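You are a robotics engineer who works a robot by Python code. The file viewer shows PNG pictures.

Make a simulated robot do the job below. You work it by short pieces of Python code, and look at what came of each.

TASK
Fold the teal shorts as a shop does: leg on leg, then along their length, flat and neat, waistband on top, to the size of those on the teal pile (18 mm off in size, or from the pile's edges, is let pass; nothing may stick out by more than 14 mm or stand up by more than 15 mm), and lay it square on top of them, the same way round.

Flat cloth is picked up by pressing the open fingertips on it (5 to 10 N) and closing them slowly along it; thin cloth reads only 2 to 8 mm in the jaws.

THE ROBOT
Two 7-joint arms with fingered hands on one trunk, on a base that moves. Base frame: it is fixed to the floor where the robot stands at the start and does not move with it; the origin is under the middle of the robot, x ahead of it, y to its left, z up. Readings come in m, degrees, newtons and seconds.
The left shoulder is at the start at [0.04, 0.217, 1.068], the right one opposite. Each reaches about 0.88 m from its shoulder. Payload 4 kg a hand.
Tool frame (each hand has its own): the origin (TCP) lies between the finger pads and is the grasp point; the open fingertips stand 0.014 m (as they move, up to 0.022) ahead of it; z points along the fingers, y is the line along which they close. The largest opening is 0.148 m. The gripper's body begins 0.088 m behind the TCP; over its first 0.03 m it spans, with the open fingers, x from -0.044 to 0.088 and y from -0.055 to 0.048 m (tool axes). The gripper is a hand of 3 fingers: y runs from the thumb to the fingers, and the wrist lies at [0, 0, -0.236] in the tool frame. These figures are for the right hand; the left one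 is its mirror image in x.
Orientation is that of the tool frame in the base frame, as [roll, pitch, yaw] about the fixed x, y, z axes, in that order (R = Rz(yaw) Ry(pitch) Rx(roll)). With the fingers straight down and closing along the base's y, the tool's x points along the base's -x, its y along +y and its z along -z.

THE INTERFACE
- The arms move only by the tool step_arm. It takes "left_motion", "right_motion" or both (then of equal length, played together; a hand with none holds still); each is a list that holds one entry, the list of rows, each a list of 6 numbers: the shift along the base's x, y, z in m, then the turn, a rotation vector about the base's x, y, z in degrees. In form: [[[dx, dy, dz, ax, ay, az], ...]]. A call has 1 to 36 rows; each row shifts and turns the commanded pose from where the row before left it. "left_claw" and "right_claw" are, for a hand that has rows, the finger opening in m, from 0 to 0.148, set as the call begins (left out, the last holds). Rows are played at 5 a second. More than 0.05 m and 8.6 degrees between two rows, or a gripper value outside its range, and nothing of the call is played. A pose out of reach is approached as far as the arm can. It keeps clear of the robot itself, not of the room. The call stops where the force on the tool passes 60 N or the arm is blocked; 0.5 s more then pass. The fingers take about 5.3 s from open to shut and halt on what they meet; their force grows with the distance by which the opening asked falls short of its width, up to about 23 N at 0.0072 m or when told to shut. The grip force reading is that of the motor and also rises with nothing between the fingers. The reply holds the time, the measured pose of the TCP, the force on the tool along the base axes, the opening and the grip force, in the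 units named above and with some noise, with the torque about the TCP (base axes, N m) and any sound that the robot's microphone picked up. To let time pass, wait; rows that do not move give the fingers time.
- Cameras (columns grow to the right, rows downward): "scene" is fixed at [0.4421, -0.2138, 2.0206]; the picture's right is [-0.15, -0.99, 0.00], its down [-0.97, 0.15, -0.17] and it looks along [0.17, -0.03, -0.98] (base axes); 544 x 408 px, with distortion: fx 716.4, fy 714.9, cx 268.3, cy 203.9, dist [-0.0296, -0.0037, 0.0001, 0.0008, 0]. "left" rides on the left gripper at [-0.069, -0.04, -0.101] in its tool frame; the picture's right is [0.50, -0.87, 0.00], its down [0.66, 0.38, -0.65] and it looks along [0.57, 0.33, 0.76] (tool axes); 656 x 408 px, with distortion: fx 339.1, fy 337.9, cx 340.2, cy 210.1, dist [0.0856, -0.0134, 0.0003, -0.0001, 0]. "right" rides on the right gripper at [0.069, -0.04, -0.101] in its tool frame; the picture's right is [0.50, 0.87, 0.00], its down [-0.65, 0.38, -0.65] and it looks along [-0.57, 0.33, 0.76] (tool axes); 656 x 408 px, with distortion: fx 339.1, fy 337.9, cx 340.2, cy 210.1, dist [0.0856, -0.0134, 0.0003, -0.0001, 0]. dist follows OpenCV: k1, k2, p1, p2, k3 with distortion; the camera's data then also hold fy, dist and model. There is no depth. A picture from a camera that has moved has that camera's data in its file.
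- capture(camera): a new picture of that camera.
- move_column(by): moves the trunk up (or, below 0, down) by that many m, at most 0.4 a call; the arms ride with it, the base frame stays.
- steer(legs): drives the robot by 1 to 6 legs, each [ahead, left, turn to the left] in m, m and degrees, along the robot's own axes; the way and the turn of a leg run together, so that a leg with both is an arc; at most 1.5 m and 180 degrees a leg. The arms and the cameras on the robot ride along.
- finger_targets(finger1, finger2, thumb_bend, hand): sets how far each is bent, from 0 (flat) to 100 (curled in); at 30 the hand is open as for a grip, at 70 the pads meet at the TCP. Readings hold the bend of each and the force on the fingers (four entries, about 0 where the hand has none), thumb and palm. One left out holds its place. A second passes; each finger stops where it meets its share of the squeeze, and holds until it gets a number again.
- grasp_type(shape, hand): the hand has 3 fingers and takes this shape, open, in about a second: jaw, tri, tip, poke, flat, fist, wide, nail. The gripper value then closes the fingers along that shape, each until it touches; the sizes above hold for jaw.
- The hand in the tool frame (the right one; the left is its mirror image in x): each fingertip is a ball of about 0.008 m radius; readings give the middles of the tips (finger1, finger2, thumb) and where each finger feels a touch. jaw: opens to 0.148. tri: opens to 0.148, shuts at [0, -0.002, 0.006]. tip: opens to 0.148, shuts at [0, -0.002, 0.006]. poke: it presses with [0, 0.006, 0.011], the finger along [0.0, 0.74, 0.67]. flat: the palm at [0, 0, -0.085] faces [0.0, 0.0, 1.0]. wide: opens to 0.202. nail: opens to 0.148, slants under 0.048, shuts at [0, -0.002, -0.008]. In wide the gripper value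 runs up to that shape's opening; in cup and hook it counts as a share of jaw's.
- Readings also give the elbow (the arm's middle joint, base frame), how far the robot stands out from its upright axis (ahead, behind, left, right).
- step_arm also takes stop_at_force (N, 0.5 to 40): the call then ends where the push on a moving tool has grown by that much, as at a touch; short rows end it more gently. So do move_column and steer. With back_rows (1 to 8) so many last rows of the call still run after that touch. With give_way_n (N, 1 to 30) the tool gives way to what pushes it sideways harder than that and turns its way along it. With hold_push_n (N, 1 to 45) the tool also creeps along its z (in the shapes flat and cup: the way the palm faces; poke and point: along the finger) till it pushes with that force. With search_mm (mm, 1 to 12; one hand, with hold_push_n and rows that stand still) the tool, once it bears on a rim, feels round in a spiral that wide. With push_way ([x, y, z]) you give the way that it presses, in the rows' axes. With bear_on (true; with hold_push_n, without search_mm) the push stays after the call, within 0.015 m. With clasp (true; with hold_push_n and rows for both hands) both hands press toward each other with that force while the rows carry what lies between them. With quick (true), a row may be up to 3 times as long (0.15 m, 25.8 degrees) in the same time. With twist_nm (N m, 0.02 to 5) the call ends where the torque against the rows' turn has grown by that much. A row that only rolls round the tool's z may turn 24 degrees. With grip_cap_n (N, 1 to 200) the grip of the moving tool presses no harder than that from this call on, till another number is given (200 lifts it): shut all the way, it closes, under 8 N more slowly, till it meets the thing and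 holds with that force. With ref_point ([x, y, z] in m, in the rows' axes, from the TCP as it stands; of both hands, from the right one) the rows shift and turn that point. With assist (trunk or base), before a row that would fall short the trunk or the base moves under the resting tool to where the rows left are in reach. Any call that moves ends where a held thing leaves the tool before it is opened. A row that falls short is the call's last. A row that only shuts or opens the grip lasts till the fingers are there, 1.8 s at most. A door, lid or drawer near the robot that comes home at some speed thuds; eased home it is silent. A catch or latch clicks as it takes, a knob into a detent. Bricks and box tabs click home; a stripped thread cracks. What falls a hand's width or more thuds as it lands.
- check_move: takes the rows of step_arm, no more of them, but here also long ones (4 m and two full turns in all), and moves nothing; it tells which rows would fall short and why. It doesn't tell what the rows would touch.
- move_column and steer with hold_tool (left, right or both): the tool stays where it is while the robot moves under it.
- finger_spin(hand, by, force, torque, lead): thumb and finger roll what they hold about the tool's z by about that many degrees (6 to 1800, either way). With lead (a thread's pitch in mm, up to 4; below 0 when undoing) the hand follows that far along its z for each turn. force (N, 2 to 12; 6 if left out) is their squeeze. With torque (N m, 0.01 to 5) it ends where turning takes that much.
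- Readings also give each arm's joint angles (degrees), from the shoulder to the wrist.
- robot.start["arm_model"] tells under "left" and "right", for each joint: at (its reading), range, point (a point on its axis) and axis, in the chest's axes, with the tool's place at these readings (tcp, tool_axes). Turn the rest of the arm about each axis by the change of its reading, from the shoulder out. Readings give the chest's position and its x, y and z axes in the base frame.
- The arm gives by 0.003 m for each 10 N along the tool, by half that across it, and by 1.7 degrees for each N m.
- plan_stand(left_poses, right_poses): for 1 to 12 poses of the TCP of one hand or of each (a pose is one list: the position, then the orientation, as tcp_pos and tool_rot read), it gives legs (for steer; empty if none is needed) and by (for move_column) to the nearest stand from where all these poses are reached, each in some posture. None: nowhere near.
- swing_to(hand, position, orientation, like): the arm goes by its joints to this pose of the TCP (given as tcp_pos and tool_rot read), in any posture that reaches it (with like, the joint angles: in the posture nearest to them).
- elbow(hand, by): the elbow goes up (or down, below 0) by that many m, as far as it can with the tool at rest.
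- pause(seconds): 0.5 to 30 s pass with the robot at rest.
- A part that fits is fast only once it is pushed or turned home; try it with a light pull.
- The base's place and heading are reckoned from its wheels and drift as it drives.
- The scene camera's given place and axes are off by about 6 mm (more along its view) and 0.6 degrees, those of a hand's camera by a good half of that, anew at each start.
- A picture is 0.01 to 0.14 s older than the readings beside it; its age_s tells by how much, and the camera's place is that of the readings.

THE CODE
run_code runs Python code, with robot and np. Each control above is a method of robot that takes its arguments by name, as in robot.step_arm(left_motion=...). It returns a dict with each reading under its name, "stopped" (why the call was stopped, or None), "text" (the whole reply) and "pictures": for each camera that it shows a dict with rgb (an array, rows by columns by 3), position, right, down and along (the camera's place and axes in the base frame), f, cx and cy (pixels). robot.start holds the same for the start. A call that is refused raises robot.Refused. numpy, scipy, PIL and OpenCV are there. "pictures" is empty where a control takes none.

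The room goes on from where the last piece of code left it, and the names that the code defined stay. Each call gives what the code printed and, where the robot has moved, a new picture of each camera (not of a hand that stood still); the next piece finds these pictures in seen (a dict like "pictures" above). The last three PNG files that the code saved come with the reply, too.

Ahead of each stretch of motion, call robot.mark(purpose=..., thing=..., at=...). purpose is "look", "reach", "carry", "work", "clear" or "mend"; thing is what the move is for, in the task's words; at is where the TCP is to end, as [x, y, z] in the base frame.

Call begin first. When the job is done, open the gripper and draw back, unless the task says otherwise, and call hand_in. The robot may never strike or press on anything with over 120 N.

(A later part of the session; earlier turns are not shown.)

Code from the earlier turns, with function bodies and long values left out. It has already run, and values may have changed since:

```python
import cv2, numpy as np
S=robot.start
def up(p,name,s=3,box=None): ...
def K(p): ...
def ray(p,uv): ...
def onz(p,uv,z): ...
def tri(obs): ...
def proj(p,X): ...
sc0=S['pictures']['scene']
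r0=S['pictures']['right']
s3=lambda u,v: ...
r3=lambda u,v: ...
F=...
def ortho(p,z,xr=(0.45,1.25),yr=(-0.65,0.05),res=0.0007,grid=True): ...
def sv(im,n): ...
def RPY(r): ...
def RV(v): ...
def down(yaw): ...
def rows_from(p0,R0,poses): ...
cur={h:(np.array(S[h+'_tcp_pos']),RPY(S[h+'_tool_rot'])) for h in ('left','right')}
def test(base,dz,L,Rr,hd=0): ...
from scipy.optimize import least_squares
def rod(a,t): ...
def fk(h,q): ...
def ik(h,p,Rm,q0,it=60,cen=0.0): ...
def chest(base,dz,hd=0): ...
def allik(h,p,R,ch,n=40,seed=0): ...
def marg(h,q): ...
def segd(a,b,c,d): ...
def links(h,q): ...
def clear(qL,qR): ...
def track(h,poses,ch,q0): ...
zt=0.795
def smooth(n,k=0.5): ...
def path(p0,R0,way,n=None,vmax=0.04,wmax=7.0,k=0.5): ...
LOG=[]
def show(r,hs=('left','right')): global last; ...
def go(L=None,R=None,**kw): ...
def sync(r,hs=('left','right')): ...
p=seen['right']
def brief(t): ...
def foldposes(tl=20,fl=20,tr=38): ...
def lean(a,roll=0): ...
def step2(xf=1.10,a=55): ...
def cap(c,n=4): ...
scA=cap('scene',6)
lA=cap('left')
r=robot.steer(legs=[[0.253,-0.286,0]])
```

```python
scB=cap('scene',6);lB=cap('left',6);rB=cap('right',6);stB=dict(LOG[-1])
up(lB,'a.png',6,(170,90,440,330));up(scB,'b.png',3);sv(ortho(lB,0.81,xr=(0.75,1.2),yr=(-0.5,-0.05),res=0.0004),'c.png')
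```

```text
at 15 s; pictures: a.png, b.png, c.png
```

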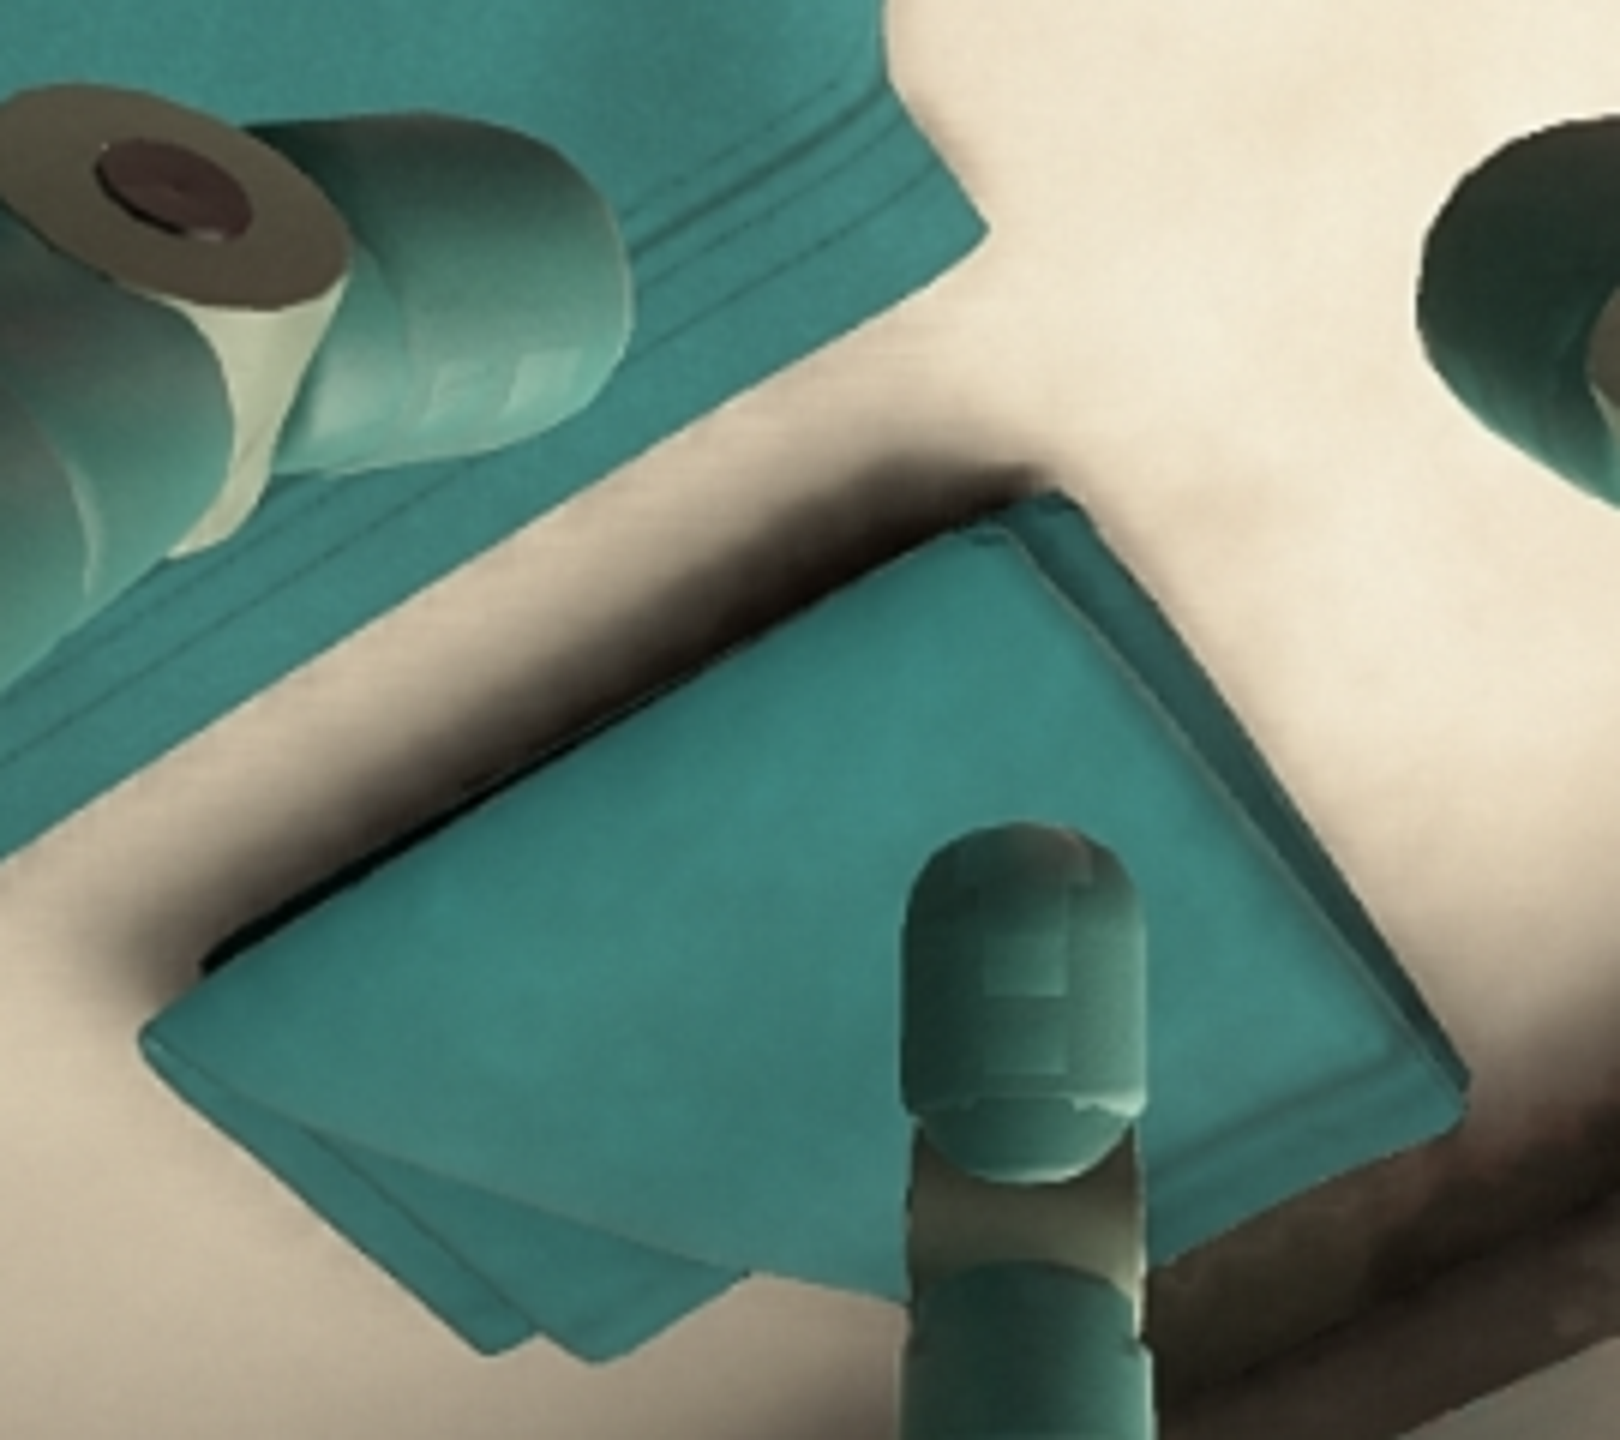

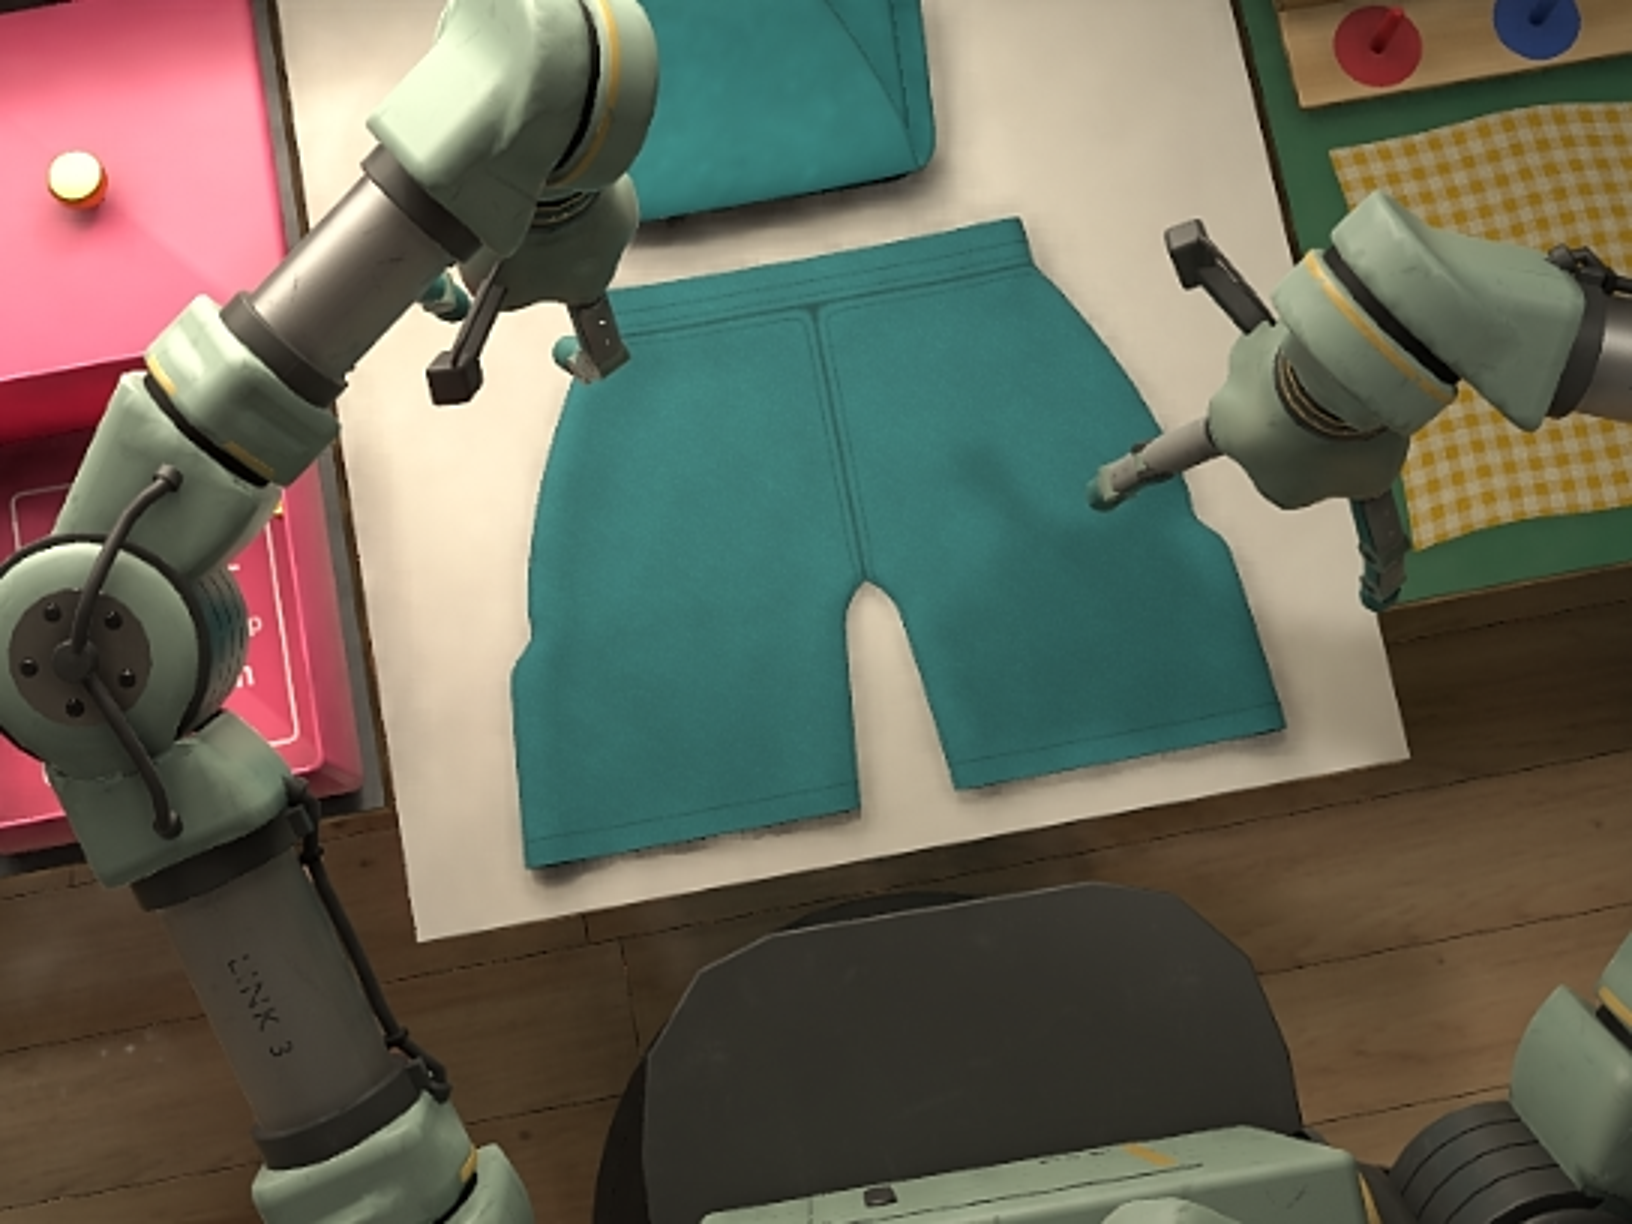

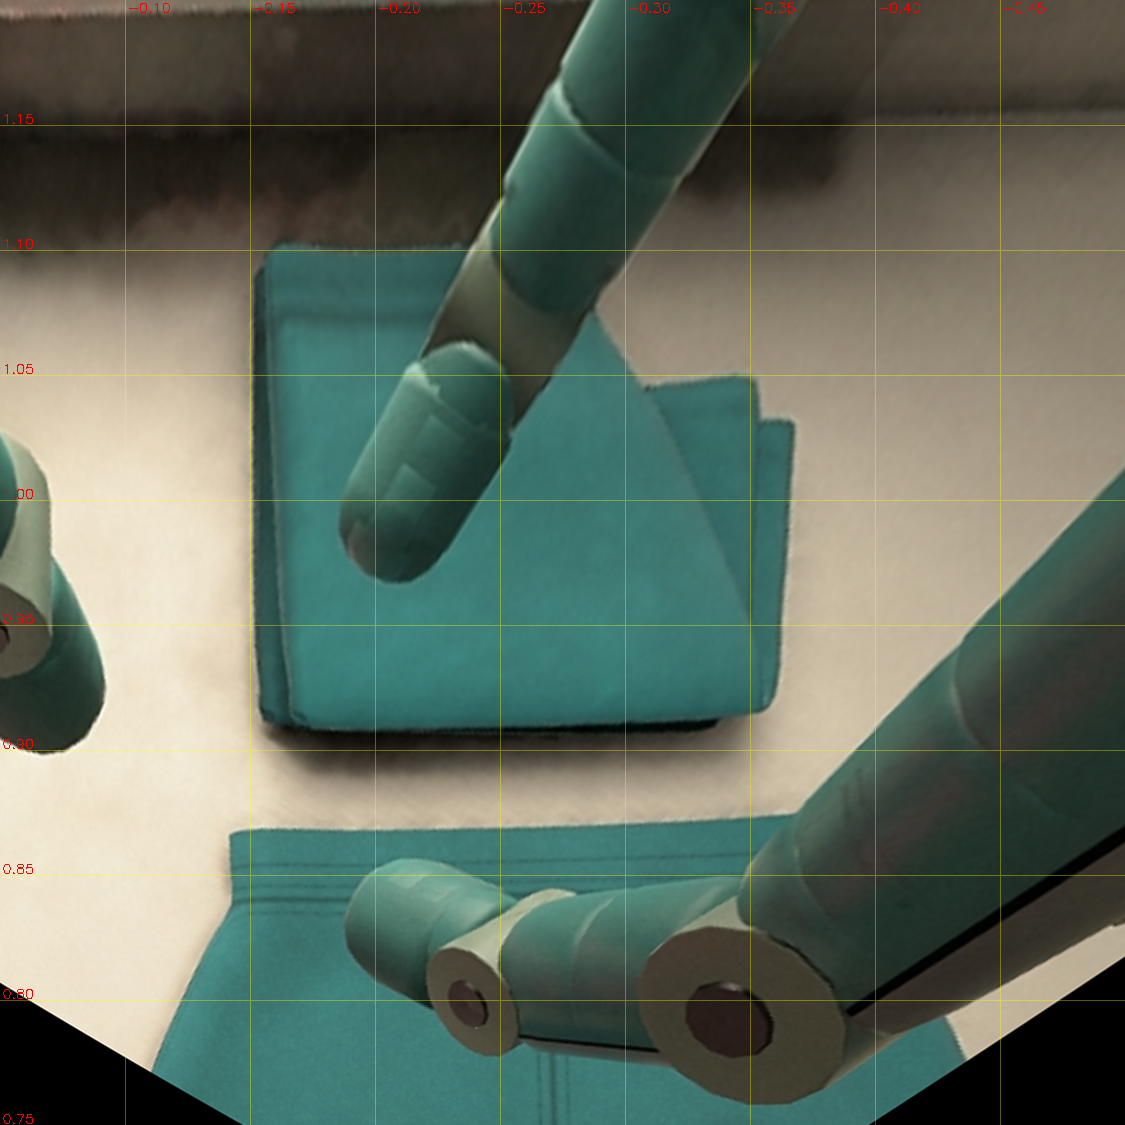

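```python
up(rB,'a.png',3,(0,0,540,260));up(lA,'b.png',3,(0,20,560,408));up(lB,'c.png',2.5)
```

```text
at 15 s; pictures: a.png, b.png, c.png
```

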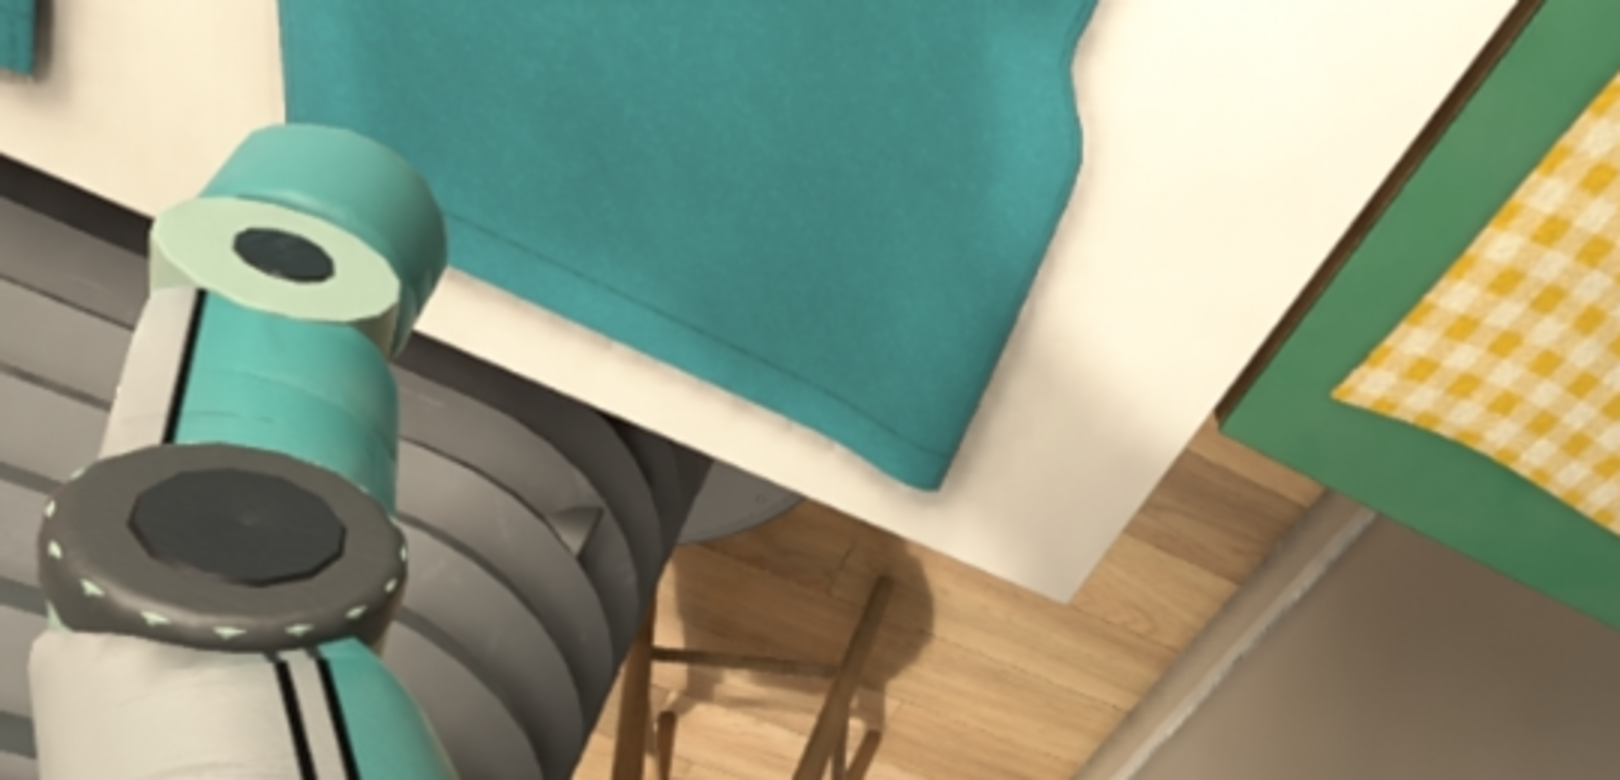

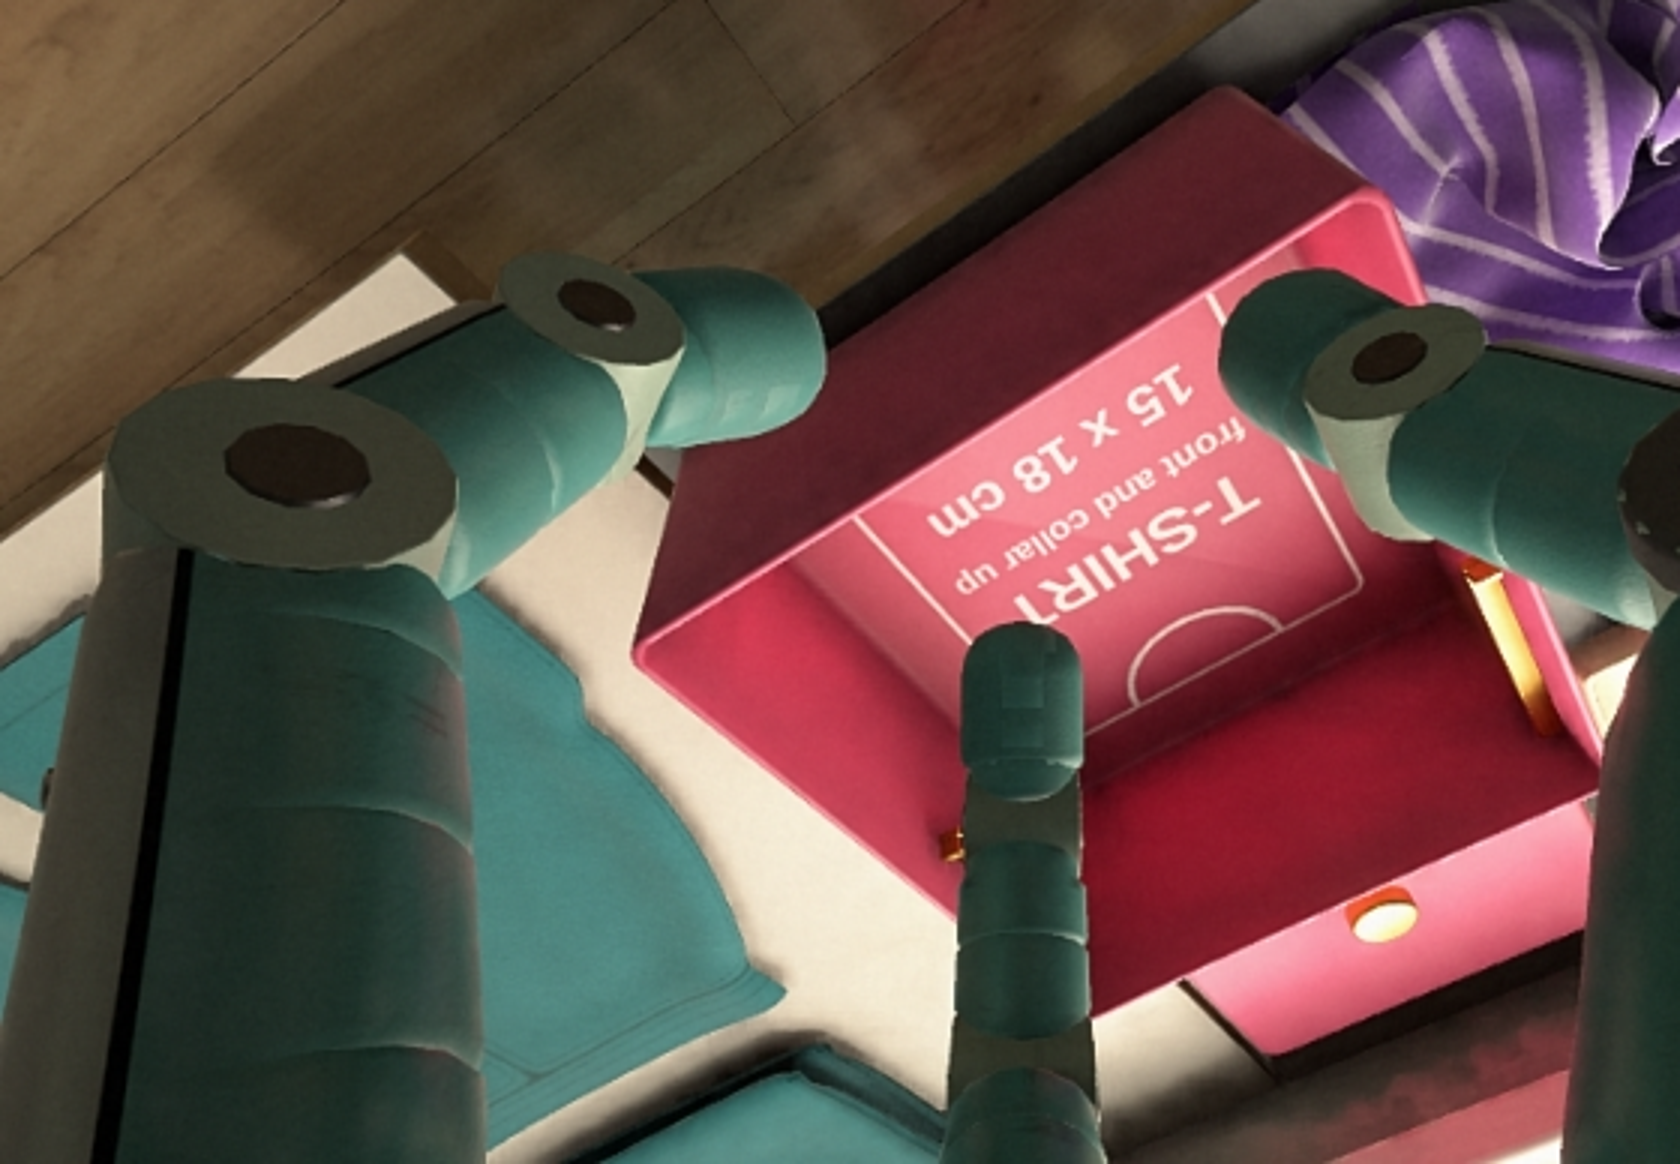

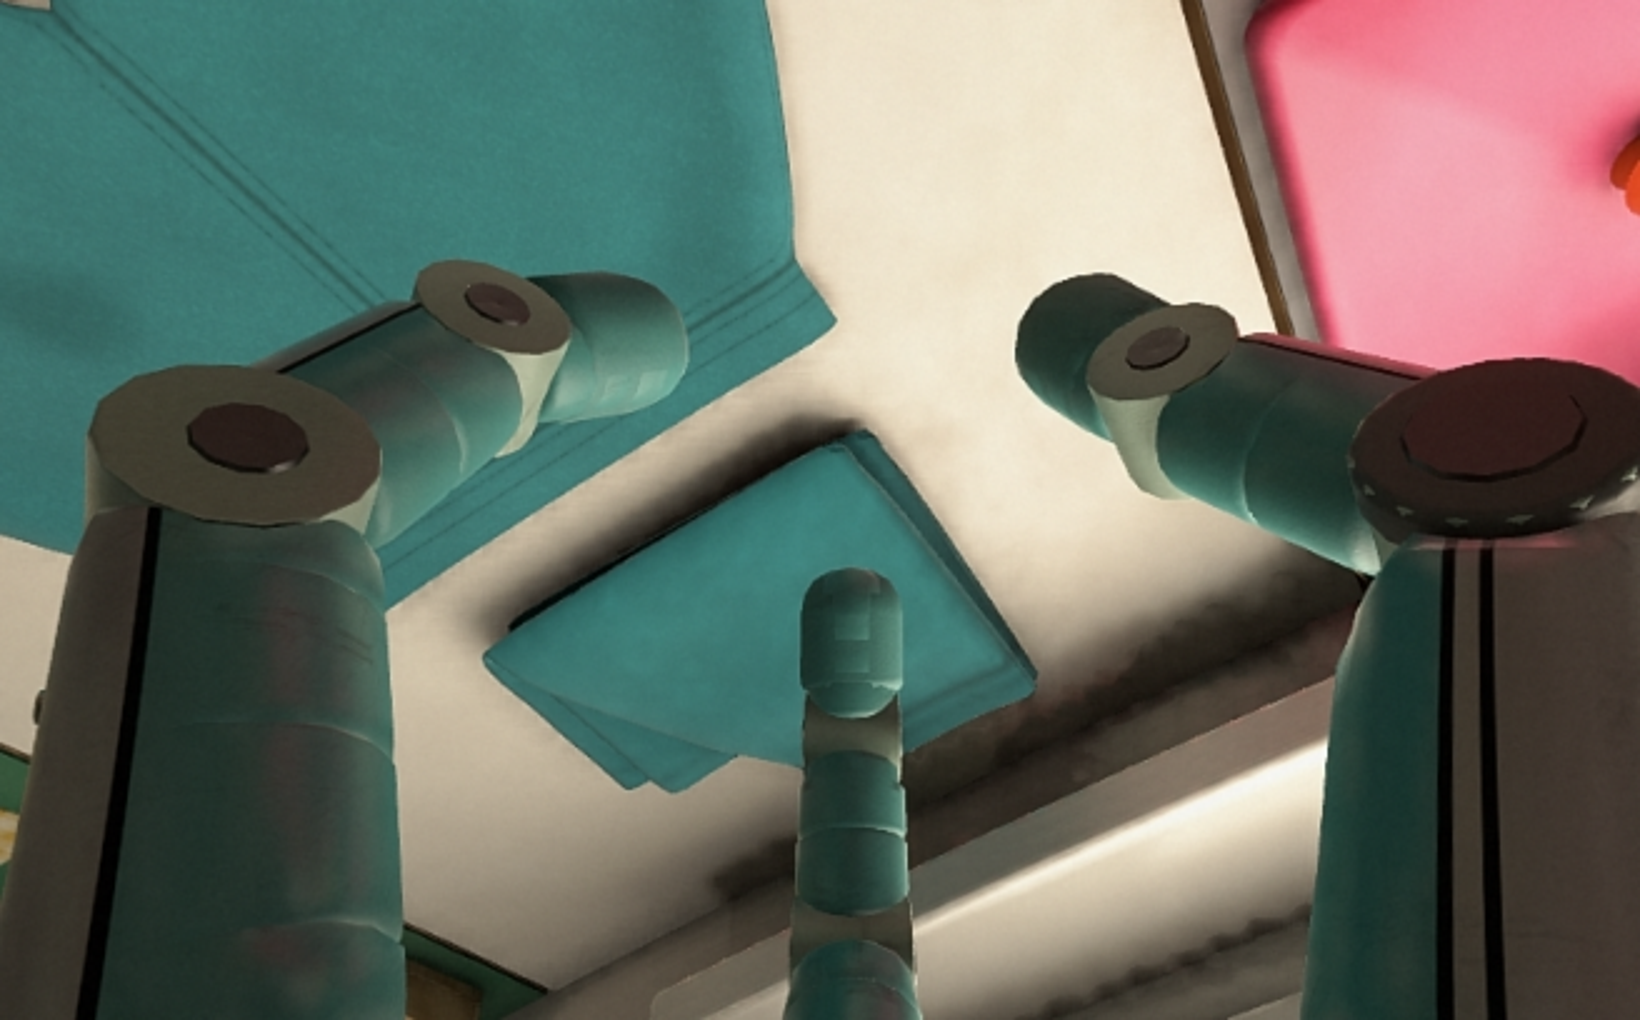

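```python
def px(s,ox=0,oy=0): return lambda u,v:((u+.5)/s-.5+ox,(v+.5)/s-.5+oy)
rb=px(3);la=px(3,0,20);lb6=px(6,170,90);lb=px(2.5);r24=px(2.4);r8=px(8,160,270)
VIEWS={'sc':('scene',sc0,None),'r0':('right',r0,'A'),'lA':('left',lA,'A'),'rB':('right',rB,'B'),'lB':('left',lB,'B')}
OBS={k:[('sc',s3(*a)),('r0',r3(*b))] for k,(a,b) in F.items() if not k.startswith('pile')}
OBS['hemRo'].append(('rB',rb(938,489)));OBS['hemLi'].append(('rB',rb(33,76)))
OBS['tabR']=[('sc',s3(1410,757)),('r0',r24(212,78)),('rB',rb(1070,603))]
OBS['tabL'].append(('lA',la(402,253)));OBS['wL']+=[('lA',la(787,991)),('lB',lb6(990,231))]
OBS['wLb']=[('sc',s3(586,345)),('lA',la(748,965)),('lB',lb6(889,85))]
OBS['crotch'].append(('lB',lb(51,10)));OBS['seam'].append(('lA',la(527,1080)))
OBS['ging']=[('sc',s3(1415,552)),('rB',rb(1331,396))]
OBS['green']=[('sc',s3(1386,608)),('rB',rb(1224,430))]
OBS['neckL']=[('sc',s3(76,485)),('lA',la(1283,632))];OBS['neckR']=[('sc',s3(194,463)),('lA',la(1140,705))]
OBS['knob']=[('sc',s3(76,177)),('lA',la(1387,922))]
OBS['pHem1']=[('r0',r8(128,435)),('lB',lb6(486,1358))];OBS['pHem2']=[('r0',r8(177,489)),('lB',lb6(596,1364))]
OBS['pWL']=[('r0',r8(818,753)),('lB',lb6(1466,1120))]
OBS['pNL']=[('sc',s3(592,215)),('r0',r8(1086,405)),('lB',lb6(1064,492))]
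def tip(st,h,i): return np.array(st[h+'_tcp_pos'])+RPY(st[h+'_tool_rot']).apply(st[h+'_fingertips'][i])
KNOWN=[('sc',tip(S,'left',2),s3(577,1032),'A'),('sc',tip(S,'left',0),s3(262,903),'A'),('sc',tip(S,'right',1),s3(1039,957),'A'),
       ('sc',tip(stB,'right',2),s3(1104,493),'B'),('sc',tip(stB,'right',1),s3(1378,593),'B'),('sc',tip(stB,'left',0),s3(569,353),'B')]
def fixcam(p,d,local):
    q=dict(p);M=np.array([p['right'],p['down'],p['along']]).T
    if local: q['position']=np.array(p['position'])+M@d[:3];M=M@RV(d[3:]).as_matrix()
    else: q['position']=np.array(p['position'])+d[:3];M=RV(d[3:]).as_matrix()@M
    q['right'],q['down'],q['along']=M.T;return q
c0=np.array([0.25,-0.28,0])
def odo(X,o): return RV([0,0,o[2]]).apply(X-c0)+c0+np.r_[o[:2],0]
def camof(v,x):
    c,p,st=VIEWS[v];i={'scene':0,'left':6,'right':12}[c];q=fixcam(p,x[i:i+6],c!='scene')
    if st=='A':
        o=x[18:21];q['position']=odo(q['position'],o)
        for k in('right','down','along'):q[k]=RV([0,0,o[2]]).apply(q[k])
    return q
def BA(verbose=True):
    global CAL,PT
    names=list(OBS);X0=np.array([tri([(VIEWS[v][1],uv) for v,uv in OBS[k]])[0] for k in names])
    sig=np.r_[[.005,.005,.01,.5,.5,.5],[.0025]*3,[.3]*3,[.0025]*3,[.3]*3,[.005,.005,.5]]
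    def res(x,det=False):
        C={v:camof(v,x) for v in VIEWS};X=x[21:].reshape(-1,3);o=[x[:21]/sig];D=dict(zip(names,X))
        for k,P in D.items():
            for v,uv in OBS[k]:
                e=proj(C[v],P)[0]-uv;o.append(e/(0.5 if v=='sc' else 0.8))
                if det and np.abs(e).max()>1.2:print('  res',k,v,e.round(1))
        for v,P,uv,st in KNOWN:
            e=proj(C[v],odo(P,x[18:21]) if st=='A' else P)[0]-uv;o.append(e/1.2)
            if det:print('  known',st,e.round(1))
        o.append([(D['tabL'][2]-D['tabR'][2])/0.001,(D['hemLo'][2]-D['hemRo'][2])/0.002,(D['wL'][2]-D['wR'][2])/0.002,(D['crotch'][2]-D['tabL'][2]-0.003)/0.002,(D['seam'][2]-D['tabL'][2]-0.004)/0.002])
        if ZT is not None:o.append([(D['tabL'][2]-ZT)/0.001])
        return np.concatenate(o)
    s=least_squares(res,np.r_[np.zeros(21),X0.ravel()],loss='soft_l1',x_scale=np.r_[sig,np.full(X0.size,0.003)])
    CAL=s.x[:21];PT=dict(zip(names,s.x[21:].reshape(-1,3)))
    if verbose:
        res(s.x,True);print(CAL)
        for k in names:print(k,PT[k])
ZT=None
BA()
def C(p,c): i={'scene':0,'left':6,'right':12}[c];return fixcam(p,CAL[i:i+6],c!='scene')
```

```text
res wR r0 [-0.4 -2.5]
  res seam r0 [-1.2  0.4]
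  res seam lA [ 1.7 -0.3]
  known A [-2.2 -0.5]
  known A [0.8 1.3]
  known A [1.5 1.2]
  known B [ 0.3 -0. ]
  known B [-0.7  0.2]
  known B [ 0.5 -0.9]
[-0.0001 -0.004  -0.0068  0.0145 -0.6434  0.1806  0.0002  0.0015  0.0067
 -0.0017  0.2111  0.0398 -0.0024  0.0004 -0.0019  0.1122 -0.1172  0.1593
 -0.0002 -0.0019  0.0892]
hemLo [ 0.5481 -0.0715  0.7843]
hemLi [ 0.5531 -0.2631  0.7808]
hemRi [ 0.5549 -0.3206  0.7835]
hemRo [ 0.5623 -0.513   0.7849]
crotch [ 0.6849 -0.2879  0.7796]
wL [ 0.8818 -0.1452  0.7833]
wR [ 0.8917 -0.4139  0.7857]
tabL [ 0.517  -0.0024  0.7765]
seam [ 0.8532 -0.2839  0.7827]
tabR [ 0.5352 -0.5838  0.7762]
wLb [ 0.8521 -0.1458  0.7826]
ging [ 0.6536 -0.6102  0.7779]
green [ 0.6244 -0.5892  0.7727]
neckL [0.8124 0.1655 0.7841]
neckR [0.8161 0.0956 0.7807]
knob [0.9909 0.1393 0.8161]
pHem1 [ 1.0461 -0.3761  0.7959]
pHem2 [ 1.0633 -0.3587  0.7969]
pWL [ 1.1119 -0.159   0.8026]
pNL [ 0.9321 -0.1589  0.7839]
at 15 s; pictures: none, as the robot has not moved
```

```python
sv(ortho(C(scA,'scene'),0.782,xr=(0.5,1.1),yr=(-0.6,0.0),res=0.0005),'o1.png')
pl=np.array([0.860,-0.191,0.835]);pr=np.array([0.572,-0.119,0.835])
n=16
L=path(*cur['left'],[(pl,down(1.7))],n=n)
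R=path(*cur['right'],[([0.62,-0.29,0.90],down(1)),(pr,down(1.7))],n=n)
print(np.abs(np.array(rows_from(*cur['right'],R))).max(0))
t=robot.check_move(left_motion=[rows_from(*cur['left'],L+[(pl-[0,0,0.045],down(1.7))])],right_motion=[rows_from(*cur['right'],R+[(pr-[0,0,0.045],down(1.7))])])['text'];print(brief(t))
if 'every row' in t:
    robot.mark(purpose='reach',thing='teal shorts, waistband and hem corners of the left side',at=list(map(float,pr)))
    r=go(L,R,right_claw=0.07)
```

```text
[0.0079 0.0284 0.0114 0.0148 0.0144 0.1146]
every row is in reach
t 20.1 stopped None base [0.2554, -0.2845, 0.3] chest [0.2578, -0.2849, 1.0659]
left [0.859, -0.1907, 0.8363] [-179.9, -0.1, 1.6] F [-0.5, 1.2, 0.5] w 0.054 gf 0.1 bend [55.0, 56.0, 56.0] ff [0.0, 0.0, 0.0, 0.1, 0.0, 0.0]
   tips [[-0.0306, 0.0177, 0.0052], [0.0291, 0.0166, 0.0058], [-0.0008, -0.0353, 0.0062]] q [86.6, 15.0, -80.9, 65.4, -136.7, 118.1, 101.2] elb [0.651, -0.001, 1.05]
right [0.5725, -0.1194, 0.8349] [179.9, 0.2, 1.8] F [0.0, -0.4, 0.5] w 0.0703 gf 0.1 bend [51.0, 51.0, 51.0] ff [0.0, 0.0, 0.0, 0.1, 0.0, 0.0]
   tips [[0.0369, 0.0223, 0.0059], [-0.037, 0.022, 0.0051], [0.0002, -0.0432, 0.0065]] q [94.9, -13.0, -93.2, 98.4, -118.0, 102.8, -12.4] elb [0.641, -0.389, 1.095]
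at 20 s; pictures: scene, right, left, o1.png
```

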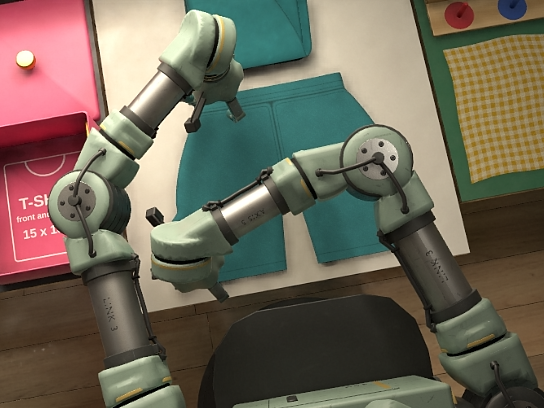

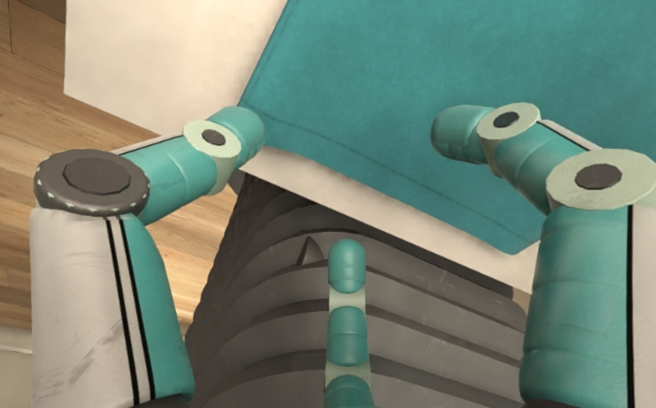

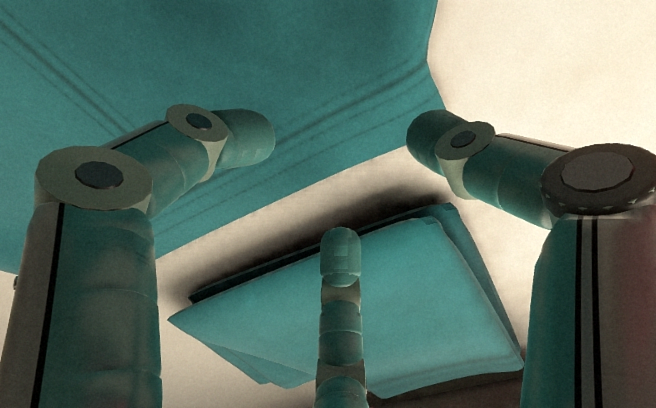

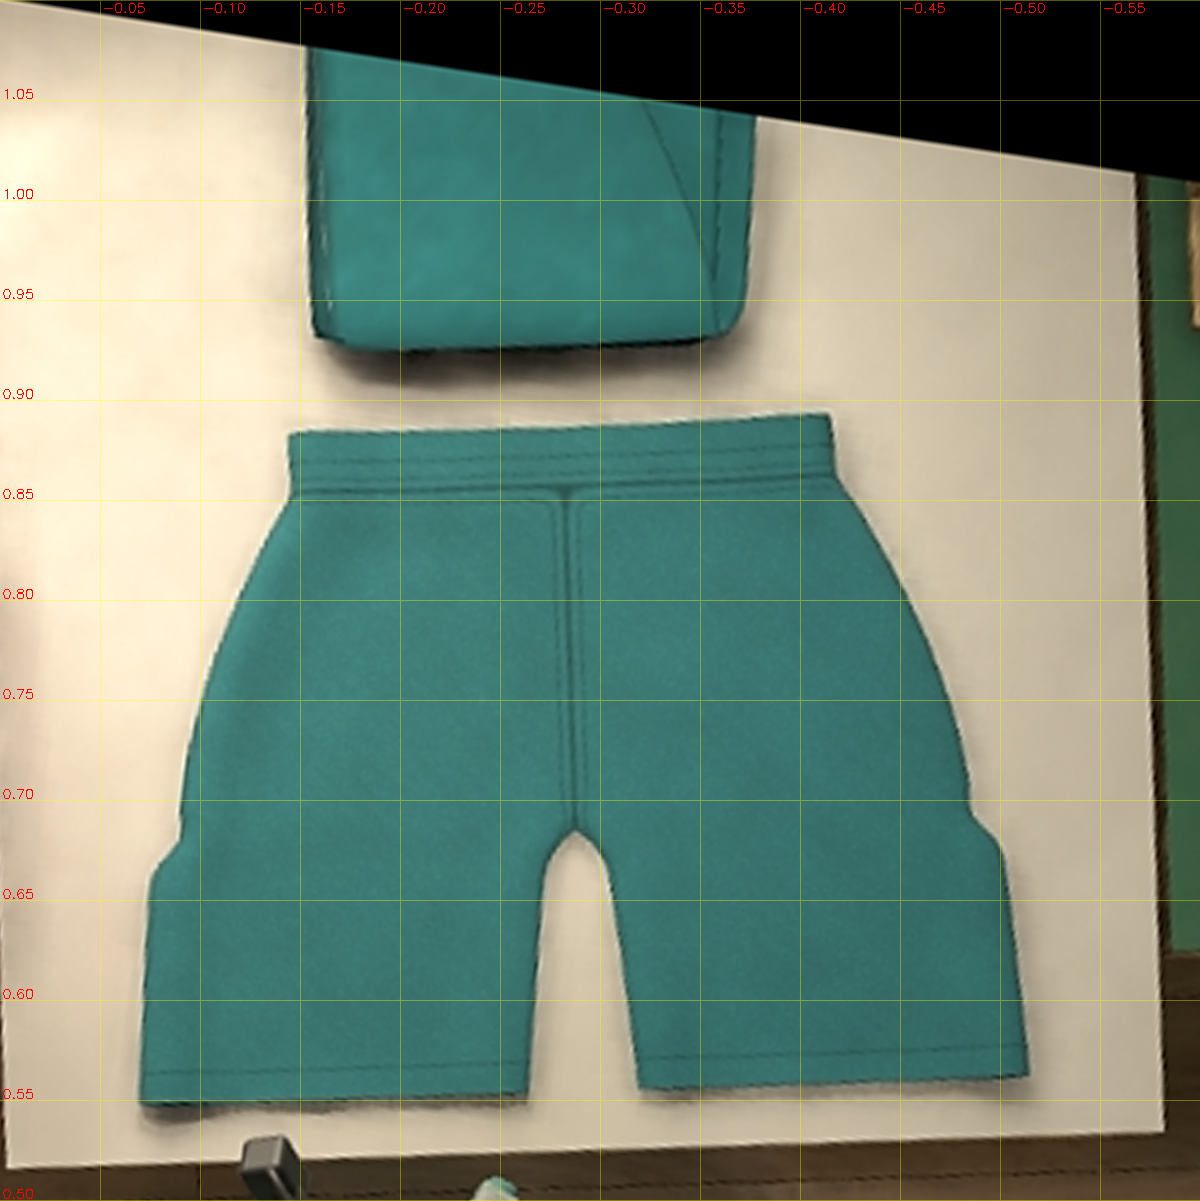

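```python
scC=cap('scene',4);lC=cap('left',6);rC=cap('right',6);stC=dict(LOG[-1])
up(lC,'a.png',4,(150,30,550,408));up(rC,'b.png',3,(40,0,580,300))
a=ortho(C(lC,'left'),0.782,xr=(0.76,0.96),yr=(-0.3,-0.1),res=0.0003);b=ortho(C(rC,'right'),0.782,xr=(0.49,0.69),yr=(-0.28,0.02),res=0.0003)
h=min(len(a),len(b));sv(np.hstack([a[:h],b[:h]]),'c.png')
```

```text
at 20 s; pictures: a.png, b.png, c.png
```

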